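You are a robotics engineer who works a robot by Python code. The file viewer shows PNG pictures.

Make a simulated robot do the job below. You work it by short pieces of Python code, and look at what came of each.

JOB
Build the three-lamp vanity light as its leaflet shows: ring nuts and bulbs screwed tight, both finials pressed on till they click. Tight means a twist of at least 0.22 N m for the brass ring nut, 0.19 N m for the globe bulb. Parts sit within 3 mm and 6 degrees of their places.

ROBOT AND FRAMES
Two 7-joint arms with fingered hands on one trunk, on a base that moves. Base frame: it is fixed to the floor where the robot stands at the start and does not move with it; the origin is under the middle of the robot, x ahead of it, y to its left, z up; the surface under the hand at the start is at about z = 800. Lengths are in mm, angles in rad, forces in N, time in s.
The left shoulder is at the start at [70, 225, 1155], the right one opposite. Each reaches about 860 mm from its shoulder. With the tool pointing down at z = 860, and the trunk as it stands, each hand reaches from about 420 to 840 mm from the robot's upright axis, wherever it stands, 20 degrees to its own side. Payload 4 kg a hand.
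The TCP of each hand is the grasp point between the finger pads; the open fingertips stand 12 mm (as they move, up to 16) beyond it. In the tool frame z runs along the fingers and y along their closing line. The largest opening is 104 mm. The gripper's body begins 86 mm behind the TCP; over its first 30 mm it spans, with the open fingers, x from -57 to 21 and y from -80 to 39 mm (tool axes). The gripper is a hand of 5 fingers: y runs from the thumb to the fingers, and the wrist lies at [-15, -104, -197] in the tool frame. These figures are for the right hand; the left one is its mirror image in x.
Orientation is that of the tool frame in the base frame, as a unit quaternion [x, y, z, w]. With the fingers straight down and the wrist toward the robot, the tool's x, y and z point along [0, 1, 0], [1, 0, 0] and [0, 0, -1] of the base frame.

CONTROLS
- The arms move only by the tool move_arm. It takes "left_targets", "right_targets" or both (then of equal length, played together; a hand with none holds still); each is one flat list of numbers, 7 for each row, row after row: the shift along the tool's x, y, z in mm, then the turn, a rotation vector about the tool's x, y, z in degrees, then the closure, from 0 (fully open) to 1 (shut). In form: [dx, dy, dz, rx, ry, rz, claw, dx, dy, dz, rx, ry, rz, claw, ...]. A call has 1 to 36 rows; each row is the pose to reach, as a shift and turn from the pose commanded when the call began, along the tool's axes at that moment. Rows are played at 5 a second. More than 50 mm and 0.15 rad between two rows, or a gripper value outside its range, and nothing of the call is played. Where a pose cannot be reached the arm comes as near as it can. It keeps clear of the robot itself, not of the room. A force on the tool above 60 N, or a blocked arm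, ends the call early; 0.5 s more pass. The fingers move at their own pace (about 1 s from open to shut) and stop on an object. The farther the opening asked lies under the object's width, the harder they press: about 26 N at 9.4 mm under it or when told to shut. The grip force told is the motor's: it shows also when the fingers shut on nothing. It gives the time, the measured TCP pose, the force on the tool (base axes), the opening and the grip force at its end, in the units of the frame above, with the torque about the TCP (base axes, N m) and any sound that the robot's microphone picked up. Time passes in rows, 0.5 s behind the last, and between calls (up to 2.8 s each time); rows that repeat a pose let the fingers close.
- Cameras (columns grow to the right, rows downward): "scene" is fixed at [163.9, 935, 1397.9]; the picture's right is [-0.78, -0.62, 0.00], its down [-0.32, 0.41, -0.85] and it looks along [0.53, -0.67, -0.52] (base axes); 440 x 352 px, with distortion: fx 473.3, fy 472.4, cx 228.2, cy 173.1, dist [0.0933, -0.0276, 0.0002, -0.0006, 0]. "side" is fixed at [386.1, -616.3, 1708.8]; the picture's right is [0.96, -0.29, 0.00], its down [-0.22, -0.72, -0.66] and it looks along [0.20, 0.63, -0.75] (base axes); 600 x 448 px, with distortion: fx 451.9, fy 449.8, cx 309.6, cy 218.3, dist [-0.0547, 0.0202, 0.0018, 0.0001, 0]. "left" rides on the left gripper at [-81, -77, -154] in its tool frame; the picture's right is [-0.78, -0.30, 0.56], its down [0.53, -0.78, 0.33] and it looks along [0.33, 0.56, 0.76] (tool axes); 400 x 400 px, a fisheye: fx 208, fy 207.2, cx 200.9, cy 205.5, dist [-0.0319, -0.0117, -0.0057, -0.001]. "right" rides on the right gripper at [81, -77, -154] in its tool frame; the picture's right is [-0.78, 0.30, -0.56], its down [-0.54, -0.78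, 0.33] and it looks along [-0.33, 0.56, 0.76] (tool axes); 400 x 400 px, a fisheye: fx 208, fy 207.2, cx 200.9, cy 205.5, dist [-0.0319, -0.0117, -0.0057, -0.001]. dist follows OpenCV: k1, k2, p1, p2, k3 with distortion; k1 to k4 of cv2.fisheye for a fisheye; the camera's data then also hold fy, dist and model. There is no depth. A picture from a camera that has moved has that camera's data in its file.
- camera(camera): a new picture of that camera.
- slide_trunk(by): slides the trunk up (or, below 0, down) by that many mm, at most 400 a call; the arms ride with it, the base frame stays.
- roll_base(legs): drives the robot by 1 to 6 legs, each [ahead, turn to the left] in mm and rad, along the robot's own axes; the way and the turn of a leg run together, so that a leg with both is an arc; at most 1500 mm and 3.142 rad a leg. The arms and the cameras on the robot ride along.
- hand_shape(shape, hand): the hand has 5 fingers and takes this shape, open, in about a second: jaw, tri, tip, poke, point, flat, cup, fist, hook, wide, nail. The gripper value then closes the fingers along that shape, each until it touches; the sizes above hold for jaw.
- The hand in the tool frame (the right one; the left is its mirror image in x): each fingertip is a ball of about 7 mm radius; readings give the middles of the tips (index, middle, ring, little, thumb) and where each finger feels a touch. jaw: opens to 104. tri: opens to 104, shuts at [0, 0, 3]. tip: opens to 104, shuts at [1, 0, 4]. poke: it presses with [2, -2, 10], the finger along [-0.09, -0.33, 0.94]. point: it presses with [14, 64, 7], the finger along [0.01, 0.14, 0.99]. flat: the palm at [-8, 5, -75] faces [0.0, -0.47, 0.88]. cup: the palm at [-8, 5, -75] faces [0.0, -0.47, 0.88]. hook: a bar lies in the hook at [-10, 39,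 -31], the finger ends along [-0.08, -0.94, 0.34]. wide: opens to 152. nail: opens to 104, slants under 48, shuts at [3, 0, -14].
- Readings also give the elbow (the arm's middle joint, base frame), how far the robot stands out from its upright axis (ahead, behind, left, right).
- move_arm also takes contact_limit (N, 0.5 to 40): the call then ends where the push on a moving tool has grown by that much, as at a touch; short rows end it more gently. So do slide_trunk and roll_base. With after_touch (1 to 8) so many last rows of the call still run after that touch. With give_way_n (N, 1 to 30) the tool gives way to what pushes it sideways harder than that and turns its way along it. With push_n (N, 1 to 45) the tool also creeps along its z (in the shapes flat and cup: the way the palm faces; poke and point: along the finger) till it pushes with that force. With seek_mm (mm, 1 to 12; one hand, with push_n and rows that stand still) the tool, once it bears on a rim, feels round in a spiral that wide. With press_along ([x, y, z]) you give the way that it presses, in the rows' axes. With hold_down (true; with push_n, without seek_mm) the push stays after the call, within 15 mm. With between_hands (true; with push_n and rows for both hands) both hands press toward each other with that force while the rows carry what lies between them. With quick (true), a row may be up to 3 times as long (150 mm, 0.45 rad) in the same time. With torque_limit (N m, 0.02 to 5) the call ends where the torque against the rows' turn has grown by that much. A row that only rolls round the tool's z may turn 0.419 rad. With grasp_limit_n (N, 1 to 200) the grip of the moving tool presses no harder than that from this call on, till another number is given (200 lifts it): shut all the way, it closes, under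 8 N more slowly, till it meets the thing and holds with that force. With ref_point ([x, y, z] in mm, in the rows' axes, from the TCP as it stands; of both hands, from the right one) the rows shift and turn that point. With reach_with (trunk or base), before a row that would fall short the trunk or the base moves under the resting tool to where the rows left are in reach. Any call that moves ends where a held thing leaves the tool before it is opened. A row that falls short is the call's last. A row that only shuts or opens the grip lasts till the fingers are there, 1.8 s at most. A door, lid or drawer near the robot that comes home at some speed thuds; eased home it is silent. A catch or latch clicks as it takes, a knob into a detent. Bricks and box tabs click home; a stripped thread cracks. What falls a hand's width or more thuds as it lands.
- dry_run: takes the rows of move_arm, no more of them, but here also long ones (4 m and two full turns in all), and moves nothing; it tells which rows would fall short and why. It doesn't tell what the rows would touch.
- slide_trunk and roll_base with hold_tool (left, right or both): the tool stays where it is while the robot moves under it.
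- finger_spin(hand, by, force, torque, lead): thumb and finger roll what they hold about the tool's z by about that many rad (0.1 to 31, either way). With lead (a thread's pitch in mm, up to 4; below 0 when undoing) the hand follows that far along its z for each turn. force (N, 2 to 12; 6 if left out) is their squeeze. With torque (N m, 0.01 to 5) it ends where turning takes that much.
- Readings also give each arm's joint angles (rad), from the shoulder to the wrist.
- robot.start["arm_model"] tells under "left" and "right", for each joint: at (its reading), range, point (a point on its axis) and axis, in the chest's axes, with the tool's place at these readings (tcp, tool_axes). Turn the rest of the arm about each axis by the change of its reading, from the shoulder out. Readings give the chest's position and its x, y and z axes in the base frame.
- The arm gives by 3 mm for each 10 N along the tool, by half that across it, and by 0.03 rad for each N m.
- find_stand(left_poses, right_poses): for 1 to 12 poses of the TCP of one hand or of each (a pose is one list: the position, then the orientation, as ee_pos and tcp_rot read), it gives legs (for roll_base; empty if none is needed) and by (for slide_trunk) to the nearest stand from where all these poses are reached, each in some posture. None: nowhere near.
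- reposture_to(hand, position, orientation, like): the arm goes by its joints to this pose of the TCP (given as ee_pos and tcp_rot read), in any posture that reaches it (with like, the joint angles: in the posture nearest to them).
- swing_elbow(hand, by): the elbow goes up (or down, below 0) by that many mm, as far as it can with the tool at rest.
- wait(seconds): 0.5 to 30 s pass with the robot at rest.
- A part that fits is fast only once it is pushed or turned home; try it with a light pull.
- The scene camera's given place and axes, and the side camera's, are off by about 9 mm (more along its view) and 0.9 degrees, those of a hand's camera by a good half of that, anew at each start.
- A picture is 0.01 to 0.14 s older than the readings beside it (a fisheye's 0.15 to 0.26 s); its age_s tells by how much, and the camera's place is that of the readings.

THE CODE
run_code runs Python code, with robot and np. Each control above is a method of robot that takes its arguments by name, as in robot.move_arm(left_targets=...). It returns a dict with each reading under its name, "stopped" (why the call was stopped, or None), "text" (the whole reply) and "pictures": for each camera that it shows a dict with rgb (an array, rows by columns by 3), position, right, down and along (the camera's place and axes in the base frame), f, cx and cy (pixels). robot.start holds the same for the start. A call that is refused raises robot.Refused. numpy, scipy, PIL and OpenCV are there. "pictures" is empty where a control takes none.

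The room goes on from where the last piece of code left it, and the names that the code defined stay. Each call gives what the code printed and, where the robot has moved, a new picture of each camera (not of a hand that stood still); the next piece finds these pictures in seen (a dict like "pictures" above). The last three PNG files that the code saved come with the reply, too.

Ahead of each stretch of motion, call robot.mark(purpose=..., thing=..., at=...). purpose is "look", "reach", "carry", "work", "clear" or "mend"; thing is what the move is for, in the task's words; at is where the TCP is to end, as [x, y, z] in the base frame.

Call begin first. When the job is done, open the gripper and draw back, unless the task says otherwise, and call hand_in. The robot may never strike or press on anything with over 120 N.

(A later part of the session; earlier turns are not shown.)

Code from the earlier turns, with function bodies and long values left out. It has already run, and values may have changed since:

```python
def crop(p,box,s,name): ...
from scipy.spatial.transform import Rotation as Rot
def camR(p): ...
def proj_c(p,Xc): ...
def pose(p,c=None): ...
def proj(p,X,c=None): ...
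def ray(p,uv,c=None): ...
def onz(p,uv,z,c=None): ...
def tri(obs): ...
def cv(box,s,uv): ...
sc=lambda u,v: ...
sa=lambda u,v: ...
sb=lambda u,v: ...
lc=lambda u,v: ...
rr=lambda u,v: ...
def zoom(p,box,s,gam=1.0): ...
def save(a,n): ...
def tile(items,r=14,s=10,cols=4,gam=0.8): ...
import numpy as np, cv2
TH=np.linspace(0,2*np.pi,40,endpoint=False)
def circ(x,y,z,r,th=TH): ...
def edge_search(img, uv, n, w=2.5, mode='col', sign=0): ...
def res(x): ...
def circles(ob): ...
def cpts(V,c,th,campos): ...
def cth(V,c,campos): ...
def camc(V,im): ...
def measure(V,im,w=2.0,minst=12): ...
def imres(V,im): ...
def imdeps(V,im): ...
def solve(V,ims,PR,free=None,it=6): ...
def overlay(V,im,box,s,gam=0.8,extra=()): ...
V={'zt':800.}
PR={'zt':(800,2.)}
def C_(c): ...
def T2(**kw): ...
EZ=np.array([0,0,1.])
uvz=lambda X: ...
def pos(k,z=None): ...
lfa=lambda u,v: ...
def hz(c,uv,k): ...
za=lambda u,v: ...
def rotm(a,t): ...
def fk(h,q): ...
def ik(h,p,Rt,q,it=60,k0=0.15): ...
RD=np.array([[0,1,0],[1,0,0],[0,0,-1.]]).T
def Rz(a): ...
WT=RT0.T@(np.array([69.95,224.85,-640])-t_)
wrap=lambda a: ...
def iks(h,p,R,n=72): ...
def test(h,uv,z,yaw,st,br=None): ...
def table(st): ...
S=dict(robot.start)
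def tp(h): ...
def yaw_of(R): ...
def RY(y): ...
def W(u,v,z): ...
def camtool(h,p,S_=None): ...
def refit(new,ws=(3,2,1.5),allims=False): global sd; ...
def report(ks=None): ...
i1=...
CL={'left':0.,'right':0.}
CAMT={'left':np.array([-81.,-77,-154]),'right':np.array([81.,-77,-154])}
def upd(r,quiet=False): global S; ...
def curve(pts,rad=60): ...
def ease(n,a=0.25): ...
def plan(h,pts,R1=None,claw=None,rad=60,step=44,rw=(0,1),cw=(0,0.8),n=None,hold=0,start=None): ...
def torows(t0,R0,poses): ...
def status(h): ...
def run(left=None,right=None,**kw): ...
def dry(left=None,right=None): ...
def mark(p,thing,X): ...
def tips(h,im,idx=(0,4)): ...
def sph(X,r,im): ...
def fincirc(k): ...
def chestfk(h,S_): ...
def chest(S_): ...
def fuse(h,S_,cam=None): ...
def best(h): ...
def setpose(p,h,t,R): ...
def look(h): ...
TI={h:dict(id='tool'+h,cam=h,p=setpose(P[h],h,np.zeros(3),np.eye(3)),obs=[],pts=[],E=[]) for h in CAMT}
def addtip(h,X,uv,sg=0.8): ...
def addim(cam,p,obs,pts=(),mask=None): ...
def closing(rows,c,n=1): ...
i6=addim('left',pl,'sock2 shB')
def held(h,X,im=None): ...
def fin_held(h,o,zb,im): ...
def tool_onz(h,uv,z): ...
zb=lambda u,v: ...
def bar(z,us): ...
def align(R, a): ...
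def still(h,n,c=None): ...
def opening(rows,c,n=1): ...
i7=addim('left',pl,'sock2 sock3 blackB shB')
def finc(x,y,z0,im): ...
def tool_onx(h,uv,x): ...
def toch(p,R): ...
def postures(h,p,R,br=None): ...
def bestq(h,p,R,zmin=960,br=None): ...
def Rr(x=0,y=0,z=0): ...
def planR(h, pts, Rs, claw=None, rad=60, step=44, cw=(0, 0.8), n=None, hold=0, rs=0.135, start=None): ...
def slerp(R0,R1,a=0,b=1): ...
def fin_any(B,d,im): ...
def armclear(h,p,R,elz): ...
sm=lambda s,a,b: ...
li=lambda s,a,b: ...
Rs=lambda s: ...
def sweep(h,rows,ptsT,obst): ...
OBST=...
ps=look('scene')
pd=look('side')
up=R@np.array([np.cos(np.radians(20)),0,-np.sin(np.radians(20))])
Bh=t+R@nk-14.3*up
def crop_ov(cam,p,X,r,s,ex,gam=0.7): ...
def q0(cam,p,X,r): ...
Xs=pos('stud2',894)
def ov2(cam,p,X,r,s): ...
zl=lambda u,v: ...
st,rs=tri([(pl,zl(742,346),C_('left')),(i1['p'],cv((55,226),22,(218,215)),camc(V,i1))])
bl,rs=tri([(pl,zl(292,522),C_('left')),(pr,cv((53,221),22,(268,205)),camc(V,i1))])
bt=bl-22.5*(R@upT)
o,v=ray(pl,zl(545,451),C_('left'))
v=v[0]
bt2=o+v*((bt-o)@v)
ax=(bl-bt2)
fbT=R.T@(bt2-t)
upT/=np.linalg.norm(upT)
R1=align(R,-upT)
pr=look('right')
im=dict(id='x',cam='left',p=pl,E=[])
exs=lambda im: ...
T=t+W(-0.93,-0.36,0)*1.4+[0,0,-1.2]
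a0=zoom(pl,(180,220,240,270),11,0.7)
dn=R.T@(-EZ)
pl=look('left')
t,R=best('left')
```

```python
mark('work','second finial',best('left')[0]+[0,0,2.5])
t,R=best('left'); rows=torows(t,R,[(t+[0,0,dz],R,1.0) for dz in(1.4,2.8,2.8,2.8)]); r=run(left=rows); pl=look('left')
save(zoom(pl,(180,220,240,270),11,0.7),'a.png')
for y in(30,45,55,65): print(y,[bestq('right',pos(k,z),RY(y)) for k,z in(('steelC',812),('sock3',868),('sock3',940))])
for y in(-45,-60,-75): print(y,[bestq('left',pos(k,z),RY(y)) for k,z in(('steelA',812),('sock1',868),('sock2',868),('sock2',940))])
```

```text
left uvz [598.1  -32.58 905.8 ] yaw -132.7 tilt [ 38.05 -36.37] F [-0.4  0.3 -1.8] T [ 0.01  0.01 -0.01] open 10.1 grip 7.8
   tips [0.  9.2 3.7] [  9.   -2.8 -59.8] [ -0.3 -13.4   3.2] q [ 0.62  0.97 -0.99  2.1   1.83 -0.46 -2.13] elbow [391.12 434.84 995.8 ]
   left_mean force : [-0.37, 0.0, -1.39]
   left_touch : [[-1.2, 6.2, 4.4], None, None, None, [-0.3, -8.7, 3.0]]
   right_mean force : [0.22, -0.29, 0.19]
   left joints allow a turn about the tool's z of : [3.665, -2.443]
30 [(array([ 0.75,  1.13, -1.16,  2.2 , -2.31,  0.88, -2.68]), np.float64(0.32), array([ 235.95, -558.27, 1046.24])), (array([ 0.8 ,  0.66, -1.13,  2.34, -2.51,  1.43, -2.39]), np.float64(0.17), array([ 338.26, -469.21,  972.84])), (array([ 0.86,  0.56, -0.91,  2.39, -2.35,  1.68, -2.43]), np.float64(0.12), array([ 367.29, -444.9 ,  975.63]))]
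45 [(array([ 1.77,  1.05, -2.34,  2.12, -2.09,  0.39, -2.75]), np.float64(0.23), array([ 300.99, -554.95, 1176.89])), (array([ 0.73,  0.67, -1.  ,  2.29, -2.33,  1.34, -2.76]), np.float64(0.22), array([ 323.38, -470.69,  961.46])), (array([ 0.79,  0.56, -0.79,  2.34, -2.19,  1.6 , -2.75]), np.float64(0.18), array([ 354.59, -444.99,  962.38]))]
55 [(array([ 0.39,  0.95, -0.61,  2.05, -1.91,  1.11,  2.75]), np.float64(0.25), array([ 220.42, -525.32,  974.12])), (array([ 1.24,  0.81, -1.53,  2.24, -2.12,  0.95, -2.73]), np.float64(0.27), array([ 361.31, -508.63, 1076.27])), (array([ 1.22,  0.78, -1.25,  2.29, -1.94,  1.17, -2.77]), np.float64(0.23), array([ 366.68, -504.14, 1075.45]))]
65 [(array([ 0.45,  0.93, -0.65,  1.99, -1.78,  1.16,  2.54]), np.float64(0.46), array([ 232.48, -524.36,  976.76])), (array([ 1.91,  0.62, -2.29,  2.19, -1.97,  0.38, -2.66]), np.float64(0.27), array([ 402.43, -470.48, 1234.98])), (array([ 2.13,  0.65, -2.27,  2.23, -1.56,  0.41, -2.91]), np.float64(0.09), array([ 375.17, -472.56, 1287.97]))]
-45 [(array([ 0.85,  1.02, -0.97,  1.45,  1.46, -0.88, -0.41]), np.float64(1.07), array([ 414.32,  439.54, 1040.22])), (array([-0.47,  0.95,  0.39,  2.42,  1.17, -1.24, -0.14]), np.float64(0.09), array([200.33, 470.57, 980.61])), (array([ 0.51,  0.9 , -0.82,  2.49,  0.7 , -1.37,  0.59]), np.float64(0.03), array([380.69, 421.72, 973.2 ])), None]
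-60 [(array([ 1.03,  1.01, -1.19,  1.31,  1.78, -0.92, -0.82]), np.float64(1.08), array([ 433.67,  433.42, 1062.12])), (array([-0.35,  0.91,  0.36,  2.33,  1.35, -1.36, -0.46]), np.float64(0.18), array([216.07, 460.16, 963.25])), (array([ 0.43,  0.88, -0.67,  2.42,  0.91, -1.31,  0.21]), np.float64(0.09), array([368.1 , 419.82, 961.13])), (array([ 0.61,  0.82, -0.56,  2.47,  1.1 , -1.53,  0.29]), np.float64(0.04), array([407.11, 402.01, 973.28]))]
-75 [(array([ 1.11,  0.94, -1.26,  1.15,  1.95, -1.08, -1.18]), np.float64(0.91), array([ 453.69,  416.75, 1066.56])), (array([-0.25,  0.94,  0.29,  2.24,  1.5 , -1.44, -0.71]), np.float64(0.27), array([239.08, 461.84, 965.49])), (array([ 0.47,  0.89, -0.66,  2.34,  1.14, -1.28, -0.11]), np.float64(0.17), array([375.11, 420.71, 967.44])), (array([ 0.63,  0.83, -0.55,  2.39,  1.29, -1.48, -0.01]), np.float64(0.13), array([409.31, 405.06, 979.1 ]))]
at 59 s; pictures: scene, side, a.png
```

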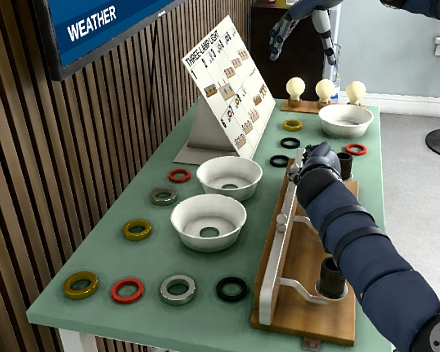

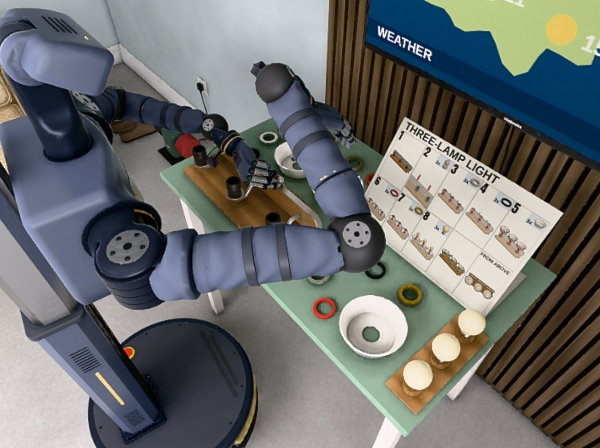

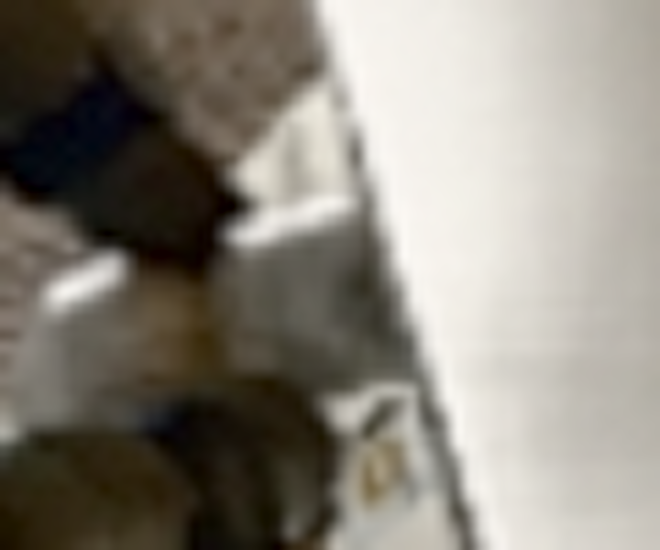

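```python
t,R=best('left'); E0=R@(RY(-133)@Rr(y=66)).T; TL_=pos('steelA',868); TR_=pos('steelC',880)
mark('reach','steel ring',TR_); r=upd(robot.hand_shape(shape='tri',hand='right')); CL['right']=0.; look('left'); look('right')
Rs=lambda s:Rot.from_rotvec(Rot.from_matrix(E0).as_rotvec()*(1-s)).as_matrix()@RY(-133+73*li(s,0.14,0.85))@Rr(y=66*(1-li(s,0.09,0.7)))
CL['left']=0.62
rl=opening(planR('left',[np.r_[t[:2],985],np.r_[TL_[:2],985],TL_],Rs,rad=55,claw=0.3,cw=(0.3,0.9)),0.62,1)
tr,Rq=best('right'); rr_=plan('right',[np.r_[TR_[:2],1000],TR_],RY(40),claw=0.27,n=len(rl),rad=100)
print(len(rl)); dry(left=rl,right=rr_); print(sweep('left',rl,{'cam':CAMT['left'],'wrist':WT,'flange':[15,-55,-135],'thenar':[0,-27,-75],'tcp':[0,0,10]},OBST))
mark('reach','steel ring',TL_); r=run(left=rl,right=rr_)
r=upd(robot.hand_shape(shape='tri',hand='left')); CL['left']=0.
pl=look('left'); pr=look('right'); status('left'); print(S['left_fingertips'],S['right_fingertips'])
```

```text
20
DRY every row is in reach
left fingertips at the last pose, as now bent (base frame): [[608.0, 514.0, 864.0], [605.0, 529.0, 927.0], [613.0, 543.0, 934.0], [618.0, 554.0, 939.0], [590.0, 527.0, 865.0]]
right fingertips at the last pose, as now bent (base frame): [[611.0, 26.0, 876.0], [628.0, 19.0, 875.0], [614.0, -47.0, 929.0], [623.0, -55.0, 934.0], [568.0, -83.0, 877.0]]
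{('cam', 's1'): 61, ('cam', 's2'): 75, ('cam', 'f1'): 71, ('flange', 's2'): 77, ('flange', 'f1'): 77, ('thenar', 's2'): 49, ('tcp', 'rh'): 55}
left uvz [761.7  229.96 867.71] yaw -60.1 tilt [-0.06  0.14] F [-0.7 -1.3  0.4] T [0.   0.02 0.03] open 70.1 grip 0.0
   tips [ 0.2 43.4  3.5] [  9.6  -4.  -47.1] [ -0.6 -44.    2.9] q [ 1.08  1.03 -1.11  1.38  1.74 -1.04 -0.74] elbow [ 434.43  439.38 1078.3 ]
right uvz [ 530.12 -269.06  878.96] yaw 40.1 tilt [ 0.25 -0.17] F [ 0.  -0.3  0.4] T [-0.01 -0.04  0.  ] open 74.7 grip 0.0
   tips [ 9.2 44.9  4.3] [-9.8 45.   4.6] [  0.7 -45.6   2.9] q [ 1.11  1.21 -1.34  2.23 -1.95  0.87 -2.92] elbow [ 243.15 -570.56 1100.1 ]
   left joints allow a turn about the tool's z of : [1.571, -3.665]
   right joints allow a turn about the tool's z of : [5.934, 0.0]
left uvz [761.38 230.15 868.26] yaw -60.1 tilt [0.01 0.11] F [ 0.2  0.5 -0.1] T [0.01 0.01 0.01] open 94.5 grip 0.0
   tips [-7.8 56.6  3.8] [10.7 52.9  3.5] [ -0.2 -58.7   2.1] q [ 1.08  1.03 -1.11  1.38  1.74 -1.04 -0.74] elbow [ 434.43  439.38 1078.3 ]
[[-7.8, 56.6, 3.8], [10.7, 52.9, 3.5], [24.1, -7.1, -55.9], [35.8, -9.0, -61.9], [-0.2, -58.7, 2.1]] [[9.2, 44.9, 4.3], [-9.8, 45.0, 4.6], [-24.6, -7.1, -54.3], [-37.2, -8.6, -62.0], [0.7, -45.6, 2.9]]
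at 65 s; pictures: scene, right, left, side
```

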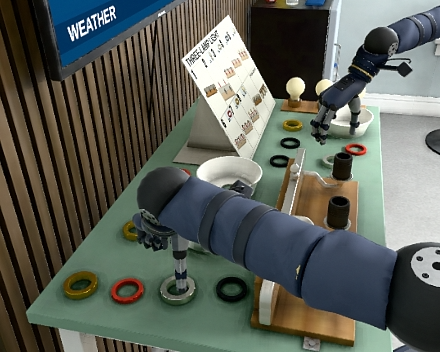

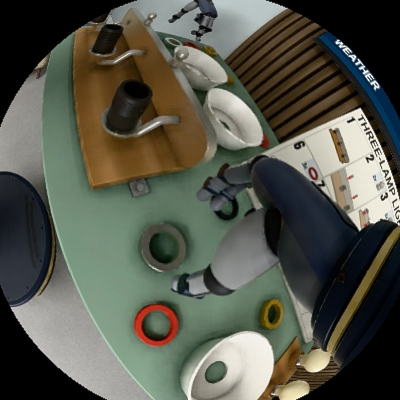

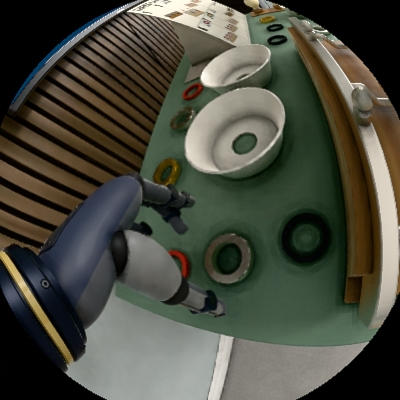

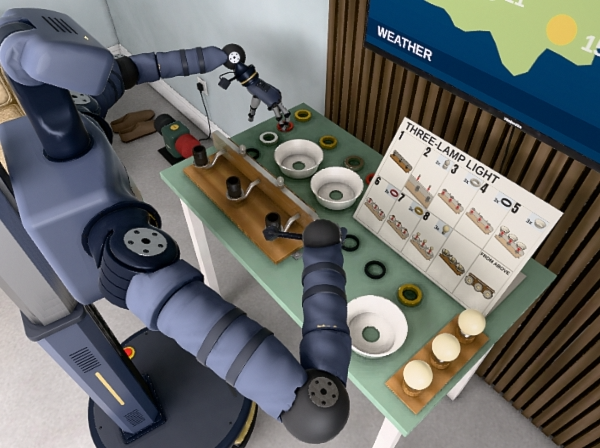

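```python
PR['zt']=(799.9,0.4)
i9=addim('left',pl,'steelA blackA shA shB blackB'); i10=addim('right',pr,'steelC redC brassC shC sock3')
refit([i9,i10],(3,2,1.5)); report(['steelA','steelC','sock1','sock2','sock3'])
print({k:round(V[k],2) for k in V if k.split('.')[0] in('steel','black','red','brass','sh','sock','bulb')})
save(overlay(V,i9,(130,70,380,340),4,extra=[sph(X,7,i9) for X in tips('left',i9,(0,1,4))]),'a.png')
save(overlay(V,i10,(80,60,330,400),3.5,extra=[sph(X,7,i10) for X in tips('right',i10,(0,1,4))]) if False else overlay(V,i10,(80,60,330,400),4,extra=[sph(X,7,i10) for X in tips('right',i10,(0,1,4))]),'b.png')
```

```text
zt 799.95 sock.h 104.41
scene [ 6.61  2.48 10.39] [ 0.22 -0.28  0.72]
side [  0.95  -1.14 -10.44] [ 0.09  0.19 -0.66]
left [ 4.38 -2.72  1.53] [ 0.49 -0.13 -0.29]
right [1.94 8.19 4.6 ] [ 0.08  0.18 -0.04]
steelA [760.32 230.8 ]±0.5; steelC [ 529.51 -267.93]±0.5; sock1 [511.56 219.65]±0.4; sock2 [511.2   48.78]±0.4; sock3 [ 511.63 -121.27]±0.4
{'red.h': np.float64(4.25), 'red.b': np.float64(-0.38), 'red.R': np.float64(26.56), 'red.r': np.float64(17.85), 'brass.h': np.float64(10.5), 'brass.b': np.float64(0.43), 'brass.R': np.float64(27.34), 'brass.r': np.float64(18.49), 'black.h': np.float64(5.19), 'black.b': np.float64(-0.01), 'black.R': np.float64(26.45), 'black.r': np.float64(17.75), 'steel.h': np.float64(9.94), 'steel.R': np.float64(29.05), 'steel.r': np.float64(19.09), 'sh.h': np.float64(46.68), 'sh.R': np.float64(73.01), 'sh.t': np.float64(3.96), 'sh.r': np.float64(20.56), 'sock.h': np.float64(104.41), 'sock.r': np.float64(15.06), 'sock.R': np.float64(18.65), 'sock.R2': np.float64(17.41), 'sock.h2': np.float64(101.18), 'sock.m': np.float64(90.0), 'sock.m2': np.float64(75.0), 'bulb.h': np.float64(63.52), 'bulb.R': np.float64(28.06)}
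at 65 s; pictures: a.png, b.png
```

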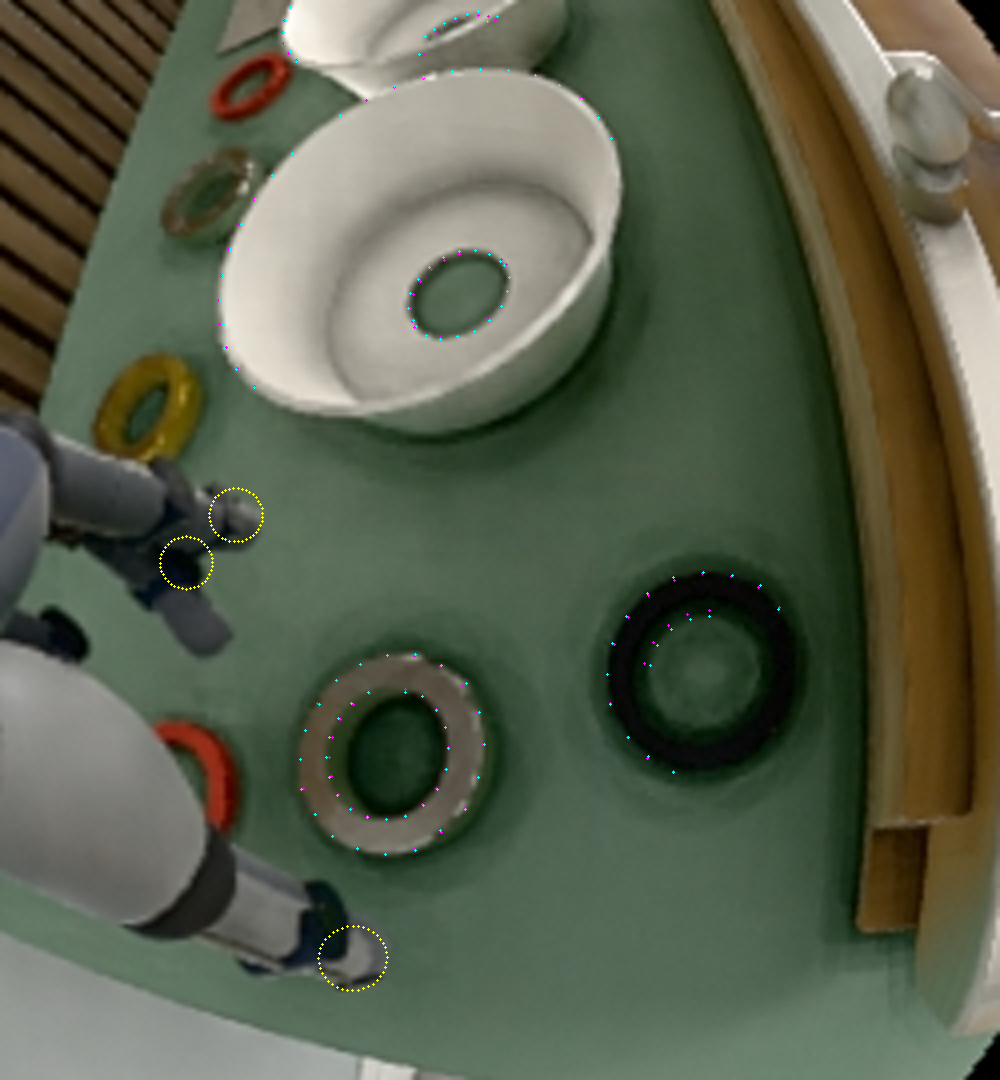

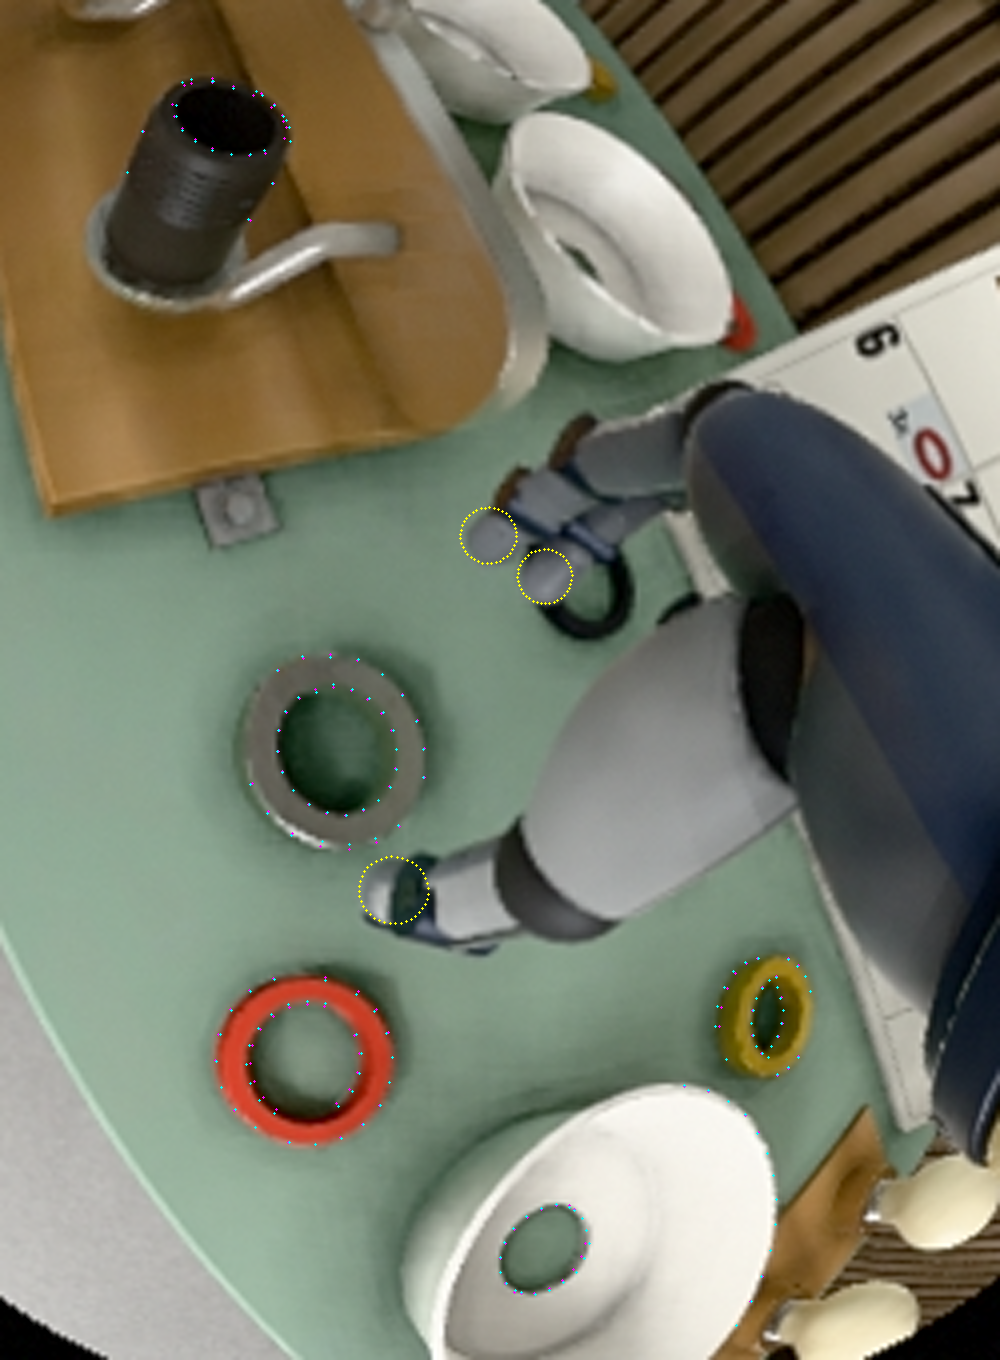

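```python
TL_=pos('steelA',812.5); TR_=pos('steelC',812.5)
rl=closing(plan('left',[TL_+[0,0,25],TL_],RY(-60),claw=0.31,n=6,cw=(0,0.6)),1.0,2); rr_=closing(plan('right',[TR_+[0,0,25],TR_],RY(38),claw=0.31,n=6),1.0,2); dry(left=rl,right=rr_)
mark('reach','steel ring',TL_); r=run(left=rl,right=rr_,grasp_limit_n=12); pl=look('left'); pr=look('right')
def ring_ex(h,o,Ro,ri,hh): return [held(h,circ(o[0],o[1],o[2]-hh,Ro)),held(h,circ(o[0],o[1],o[2]-hh,ri))]
HB={'left':(140,180,280,320),'right':(120,170,260,310)}
def handview(h,p,ex=(),s=5,gam=0.7): return overlay(V,dict(id='x',cam=h,p=p,E=[]),HB[h],s,gam,extra=ex)
save(np.hstack([handview('left',pl,ring_ex('left',[0,0,12.5],29,19,10)),handview('right',pr,ring_ex('right',[0,0,12.5],29,19,10))]),'a.png')
```

```text
DRY every row is in reach
left fingertips at the last pose, as now bent (base frame): [[642.0, 479.0, 810.0], [653.0, 493.0, 809.0], [609.0, 545.0, 868.0], [615.0, 554.0, 874.0], [552.0, 555.0, 810.0]]
right fingertips at the last pose, as now bent (base frame): [[606.0, 15.0, 809.0], [622.0, 7.0, 808.0], [612.0, -47.0, 867.0], [622.0, -53.0, 874.0], [571.0, -70.0, 810.0]]
left uvz [760.87 230.08 812.34] yaw -60.2 tilt [0.06 0.13] F [-0.7  0.4  0.1] T [0.04 0.   0.  ] open 50.8 grip 11.6
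   tips [-8.7 33.6  3.6] [ 8.8 32.9  4.4] [  0.1 -31.1   2.9] q [ 0.98  0.99 -1.11  1.31  1.74 -0.95 -0.82] elbow [ 430.16  429.57 1052.9 ]
right uvz [ 530.39 -267.74  812.57] yaw 37.9 tilt [-0.27  0.11] F [ 0.6 -1.3 -0.7] T [ 0.02 -0.01  0.02] open 50.4 grip 11.8
   tips [ 8.9 33.6  4. ] [-8.8 33.5  4.2] [  0.8 -31.8   3.3] q [ 0.97  1.16 -1.4   2.15 -2.15  0.76 -2.85] elbow [ 247.24 -564.83 1075.5 ]
   left_mean force : [-0.06, -0.33, 0.2]
   left_touch : [[-8.4, 28.9, 4.1], [6.8, 28.4, 3.4], None, None, [-0.5, -28.0, 2.9]]
   right_mean force : [0.06, -0.05, 0.1]
   right_touch : [[8.0, 29.6, 3.8], [-7.2, 29.2, 4.0], None, None, [1.4, -26.2, 3.7]]
   left joints allow a turn about the tool's z of : [1.222, -3.84]
   right joints allow a turn about the tool's z of : [5.934, 0.0]
at 68 s; pictures: scene, right, left, side, a.png
```

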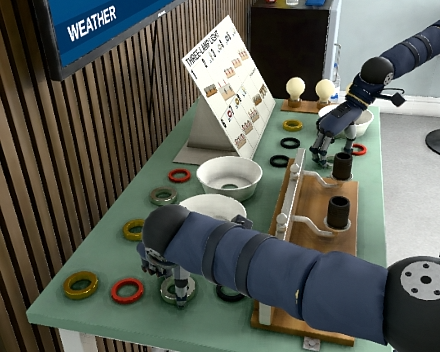

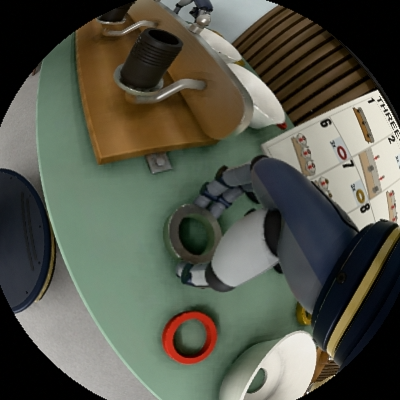

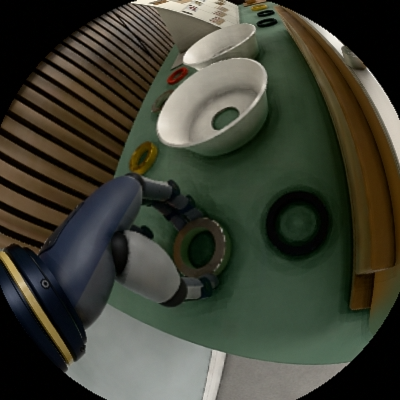

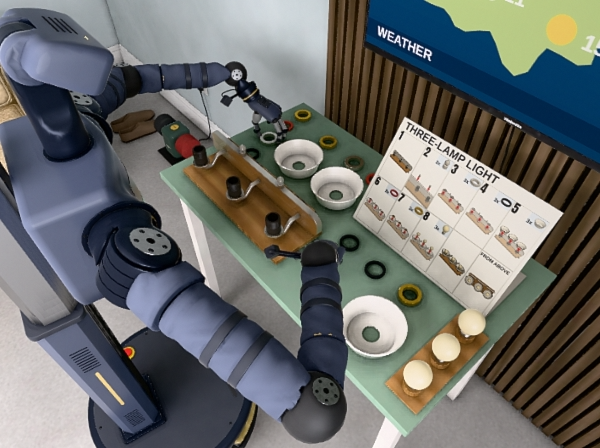

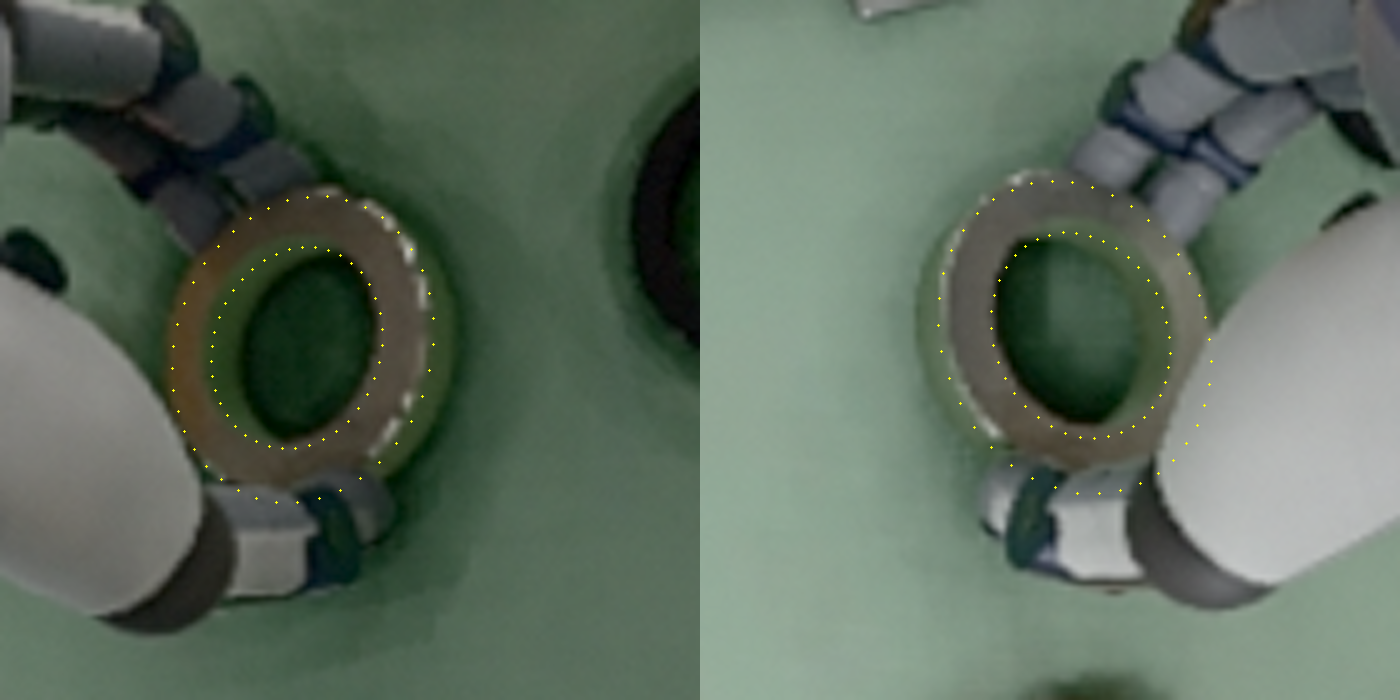

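```python
from matplotlib.path import Path as MPath
```

```text
Traceback (most recent call last):
  File "code47", line 2, in <module>
    from matplotlib.path import Path as MPath
ModuleNotFoundError: No module named 'matplotlib'
at 68 s; pictures: none, as the robot has not moved
```

```python
THM={'left':np.array([(100,215),(150,230),(172,255),(183,274),(216,272),(222,284),(214,300),(170,312),(100,300)],np.float32),
     'right':np.array([(300,195),(245,208),(222,232),(209,261),(177,260),(172,272),(182,290),(225,298),(300,290)],np.float32)}
def thumbmask(h): return lambda uv,ob=None:np.array([cv2.pointPolygonTest(THM[h],(float(a),float(b)),True)>-1.5 for a,b in uv])
def fit_circ(h,p,kind,init,zb,tool=True,ws=(3,2,1.5),extra_mask=None,freez=False,over={}):
    # fit one round part in one hand picture; tool=True: in the tool frame (returns tool x,y), else in the base frame
    V2=dict(V); V2.update(over); ob=kind+'H'
    if tool: pp=setpose(p,h,np.zeros(3),RD); c=RD@np.array([init[0],init[1],0.]); V2['zt']=-zb
    else: pp=p; c=init; V2['zt']=zb
    V2[ob+'.x'],V2[ob+'.y']=float(c[0]),float(c[1]); m=thumbmask(h) if h in THM else (lambda uv,ob=None:np.zeros(len(uv),bool))
    im=dict(id='h',cam=h,p=pp,obs=[ob],E=[],mask=m if extra_mask is None else (lambda uv,o:m(uv)|extra_mask(uv)))
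    for w in ws:
        measure(V2,im,w); solve(V2,[im],{'zt':(V2['zt'],2.)},free=lambda k:k.startswith(ob) or (freez and k=='zt'),it=2)
    r=imres(V2,im)*0.5; c=np.array([V2[ob+'.x'],V2[ob+'.y'],V2['zt']])
    return (RD.T@c if tool else c),V2,im,(len(r),round(float(np.median(np.abs(r))),2))
def carry(h,T,R1,zt=950,rad=55,step=40,n=None,via=(),rw=(0.15,0.85)):
    t,R=best(h); return plan(h,[np.r_[t[:2],zt],*via,np.r_[T[:2],zt],T],R1,rad=rad,step=step,n=n,rw=rw)
OFF={h:fit_circ(h,p,'steel',(0,1.5),best(h)[0][2]-V['zt'])[0] for h,p in(('left',pl),('right',pr))}; print(OFF)
RL_,RR_=RY(-62),RY(36); TL_=pos('sock1',913)-RL_@OFF['left']; TR_=pos('sock3',913)-RR_@OFF['right']
rl=carry('left',TL_,RL_); rr_=carry('right',TR_,RR_,n=len(rl)); print(len(rl),len(rr_)); dry(left=rl,right=rr_)
mark('carry','steel ring',TL_); r=run(left=rl,right=rr_); pl=look('left'); pr=look('right')
def sock_ex(k): return [circ(*pos(k)[:2],V['zt']+V['sock.h'],15),circ(*pos(k)[:2],857,25)]
out=[]
for h,p,k in(('left',pl,'sock1'),('right',pr,'sock3')):
    o,V2,im,q=fit_circ(h,p,'steel',OFF[h],OFF[h][2]); t,R=best(h); print(h,o,q,'ring',uvz(t+R@o),'sock',uvz(pos(k)))
    out.append(handview(h,p,ring_ex(h,o,29,19,10)+sock_ex(k),gam=0.6))
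save(np.hstack(out),'a.png')
```

```text
{'left': array([ 0.49,  1.92, 12.66]), 'right': array([-0.17,  2.21, 12.67])}
13 13
DRY every row is in reach
left fingertips at the last pose, as now bent (base frame): [[397.0, 381.0, 922.0], [408.0, 396.0, 922.0], [385.0, 433.0, 988.0], [392.0, 442.0, 993.0], [351.0, 429.0, 922.0]]
right fingertips at the last pose, as now bent (base frame): [[524.0, 129.0, 922.0], [539.0, 119.0, 922.0], [533.0, 76.0, 984.0], [542.0, 70.0, 990.0], [499.0, 67.0, 923.0]]
left uvz [510.1  221.12 924.81] yaw -61.5 tilt [ 0.13 -0.09] F [-0.7 -0.3 -0.7] T [0. 0. 0.] open 50.5 grip 12.0
   tips [-8.7 33.6  3.6] [ 8.8 32.9  4.4] [ -0.5 -31.2   3.3] q [ 1.    1.75 -1.19  2.37  1.76 -0.76 -0.42] elbow [ 244.69  519.7  1183.1 ]
right uvz [ 508.97 -122.4   925.25] yaw 36.3 tilt [-0.14  0.19] F [ 0.6 -0.1 -0.7] T [0.02 0.   0.01] open 49.8 grip 12.0
   tips [ 9.3 33.4  3.5] [-8.7 32.1  4.2] [  0.8 -31.8   3.3] q [ 1.24  0.75 -1.35  2.38 -2.21  1.28 -2.3 ] elbow [ 372.66 -498.28 1078.5 ]
   left_touch : [[-7.7, 29.0, 3.3], [6.6, 28.6, 3.7], None, None, [-1.4, -26.8, 3.2]]
   right_touch : [[7.8, 28.2, 3.6], [-7.0, 27.4, 4.0], None, None, [1.6, -27.1, 3.3]]
   left joints allow a turn about the tool's z of : [3.316, -0.349]
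   right joints allow a turn about the tool's z of : [5.585, -0.524]
left [ 1.35  1.84 12.66] (33, 0.39) ring [511.9  220.47 912.35] sock [511.56 219.65 906.34]
right [-0.12  2.62 12.67] (29, 0.55) ring [ 510.79 -120.39  913.17] sock [ 511.63 -121.27  903.69]
at 71 s; pictures: scene, right, left, side, a.png
```

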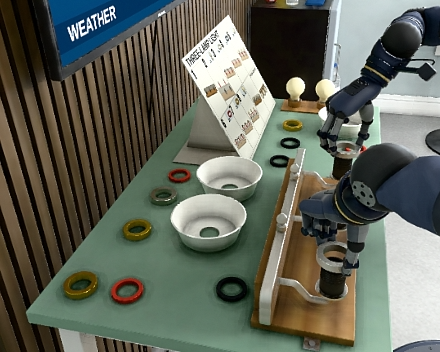

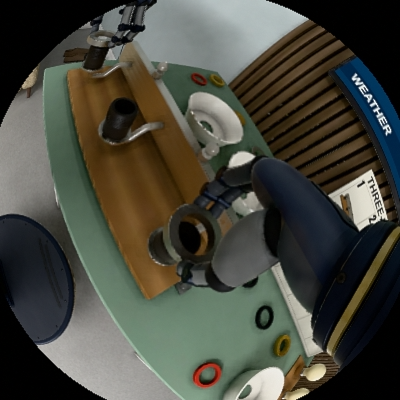

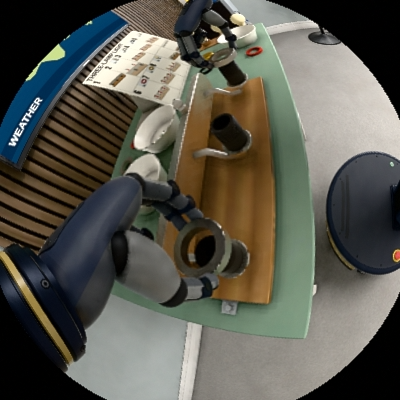

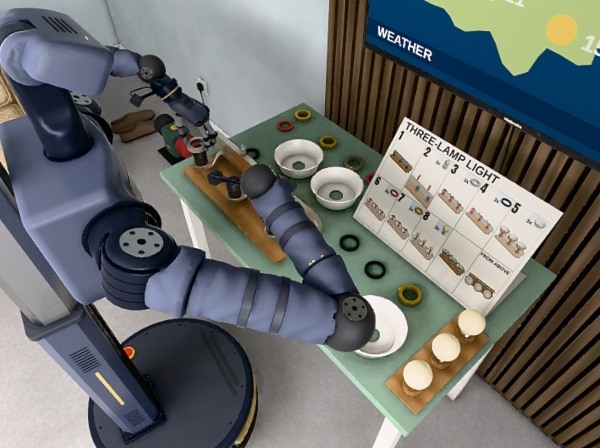

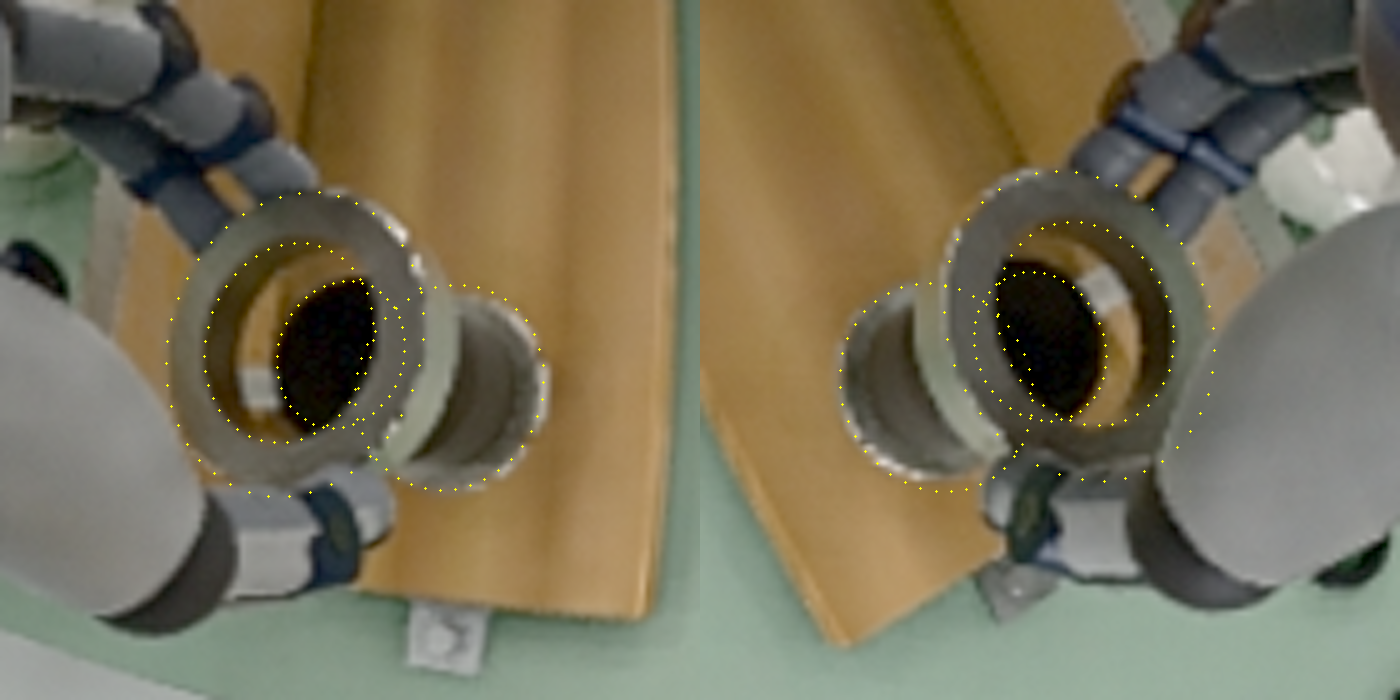

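```python
_circles=circles
def circles(ob):
    k=ob[:-1]; x,y=ob+'.x',ob+'.y'
    if k=='fl':
        s='sock'+ob[-1] if ob[-1]!='H' else ob
        return [(s+'.x',s+'.y',['zt','fl.h'],'fl.R','near',0)]
    return _circles(ob)
V['fl.h']=57.; V['fl.R']=25.
def ringmask(h,o,Ro=29,ri=19,hh=10):
    pp=TI[h]['p']; outer=cv2.convexHull(proj(pp,np.vstack([circ(o[0],o[1],o[2]-hh,Ro),circ(o[0],o[1],o[2],Ro)]),C_(h)).astype(np.float32))
    i1_=proj(pp,circ(o[0],o[1],o[2]-hh,ri),C_(h)).astype(np.float32); i2_=proj(pp,circ(o[0],o[1],o[2],ri),C_(h)).astype(np.float32); tm=thumbmask(h)
    def m(uv,ob=None):
        f=lambda P_:np.array([cv2.pointPolygonTest(P_,(float(a),float(b)),True) for a,b in uv])
        return ((f(outer)>-2.5)&~((f(i1_)>2.5)&(f(i2_)>2.5)))|tm(uv)
    return m
i11=addim('left',pl,'sock2 fl2 fl1 redC',mask=ringmask('left',OFF['left'])); i12=addim('right',pr,'sock2 fl2 fl3 redC blackC brassC',mask=ringmask('right',OFF['right']))
i6['obs']+=['fl1','fl2']; i7['obs']+=['fl2']; i10['obs']+=['fl3']
refit([i11,i12,i6,i7,i10],(3,2,1.5)); report(['sock1','sock2','sock3']); print(V['fl.h'],V['fl.R'])
for im in(i11,i12): print(camR(im['p'])@[V[f'{im["id"]}#{i}'] for i in range(3)],np.degrees([V[f'{im["id"]}#{i}'] for i in range(3,6)]))
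save(np.hstack([overlay(V,i11,(160,90,280,300),6),overlay(V,i12,(95,90,215,300),6)]),'a.png')
for h,p,k in(('left',pl,'1'),('right',pr,'3')):
    c,V2,im,q=fit_circ(h,p,'fl',pos('sock'+k),V['zt'],tool=False,extra_mask=ringmask(h,OFF[h])); t,R=best(h); print(h,'flange',uvz(c),q,'ring',uvz(t+R@OFF[h]))
```

```text
zt 799.94 sock.h 104.44
scene [ 5.41  2.69 10.54] [ 0.23 -0.2   0.76]
side [ -0.03  -1.33 -10.75] [ 0.08  0.23 -0.58]
left [ 4.28 -2.67  1.58] [ 0.55 -0.1  -0.22]
right [1.59 8.06 3.98] [-0.02  0.25  0.02]
sock1 [511.82 220.01]±0.4; sock2 [511.28  49.17]±0.3; sock3 [ 511.4  -120.88]±0.4
57.77129671785955 23.98995010662586
[ 0.06 -0.51  0.27] [0.11 0.04 0.04]
[-0.26 -0.28  0.53] [-0.07  0.09 -0.03]
left flange [511.81 221.14 799.94] (10, 0.25) ring [511.18 219.99 912.35]
right flange [ 512.06 -119.7   799.94] (10, 0.39) ring [ 510.49 -120.68  913.17]
at 71 s; pictures: a.png
```

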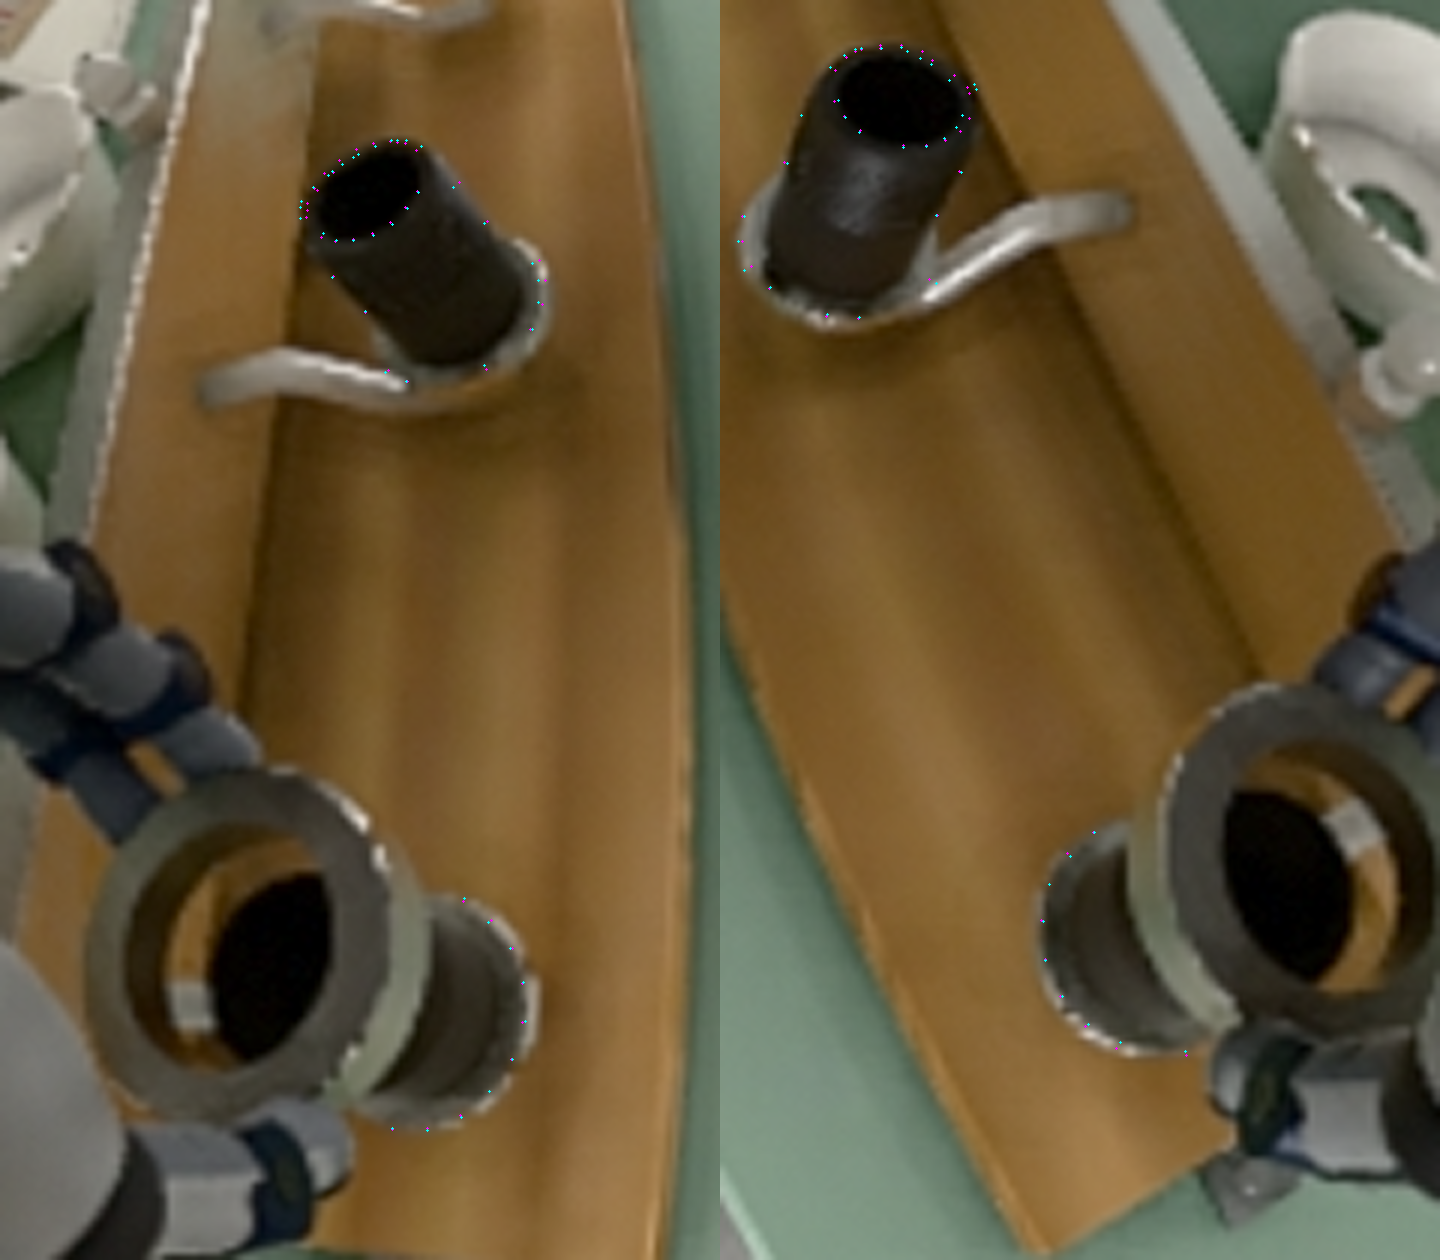

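```python
for im in(i11,i12,i6,i7,i10): im['obs']=[o for o in im['obs'] if not o.startswith('fl')]
refit([i11,i12,i6,i7,i10],(2,1.5)); report(['sock1','sock2','sock3'])
OFF['left']=np.array([0.9,1.9,12.6]); OFF['right']=np.array([-0.1,2.4,12.6])
def lower(h,k,zb,zc=907,step=5,R1=None,o=None):
    t,R=best(h); R1=align(R,[0,0,1]) if R1 is None else R1; o=OFF[h] if o is None else o; z0=(t+R@o)[2]
    zs=([zc] if z0>zc+1 else [z0-1])+list(np.linspace(min(zc,z0-1),zb,int(np.ceil((min(zc,z0-1)-zb)/step))+1)[1:])
    return torows(t,R,[(pos(k,z)-R1@o,R1,CL[h]) for z in zs])
mark('carry','steel ring',pos('sock1',869)); r=run(left=lower('left','sock1',854),right=lower('right','sock3',854),contact_limit=5)
pl=look('left'); pr=look('right')
for h in CAMT: t,R=best(h); print(h,uvz(t+R@OFF[h]))
save(np.hstack([handview('left',pl,ring_ex('left',OFF['left'],29,19,10)),handview('right',pr,ring_ex('right',OFF['right'],29,19,10))]),'a.png')
```

```text
zt 799.97 sock.h 104.36
scene [ 5.65  2.61 10.41] [ 0.23 -0.21  0.76]
side [ -0.03  -0.87 -10.54] [ 0.1   0.23 -0.6 ]
left [ 4.35 -2.67  1.39] [ 0.54 -0.12 -0.23]
right [1.72 8.23 4.02] [0.   0.25 0.01]
sock1 [511.82 219.83]±0.4; sock2 [511.15  49.  ]±0.4; sock3 [ 511.28 -121.02]±0.4
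STOPPED: stopped in row 12 (right hand): the force on the tool changed by as much as was asked; the commanded pose now lies on the row's line, as far along as the tool got
left uvz [511.45 220.41 869.7 ] yaw -61.6 tilt [ 0.08 -0.19] F [1.3 0.5 1. ] T [-0.02 -0.01  0.01] open 50.5 grip 11.4
   tips [-9.3 33.6  3.8] [ 8.6 32.9  2.5] [ -0.4 -33.2   2.7] q [ 0.9   1.7  -1.29  2.33  1.62 -0.62 -0.42] elbow [ 259.67  515.97 1172.3 ]
right uvz [ 510.01 -122.86  869.78] yaw 36.3 tilt [-0.08  0.17] F [ 0.4 -0.1  1.9] T [-0.06  0.01  0.03] open 49.7 grip 12.0
   tips [ 9.3 33.4  3.5] [-8.7 32.1  4.2] [  0.8 -31.8   3.3] q [ 1.12  0.76 -1.44  2.33 -2.39  1.19 -2.32] elbow [ 358.65 -494.32 1048.1 ]
   left_touch : [[-7.8, 29.9, 4.0], [6.7, 27.4, 2.8], None, None, [-0.2, -26.9, 2.8]]
   right_touch : [[8.2, 28.9, 4.4], [-7.6, 28.4, 4.4], None, None, [1.3, -26.9, 2.8]]
   left joints allow a turn about the tool's z of : [3.316, -0.524]
   right joints allow a turn about the tool's z of : [5.585, -0.524]
   stopped in row 12 (right hand) : the force on the tool changed by as much as was asked; the commanded pose now lies on the row's line, as far along as the tool got
left [512.75 219.22 857.58]
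right [ 511.88 -121.34  857.26]
at 75 s; pictures: scene, right, left, side, a.png
```

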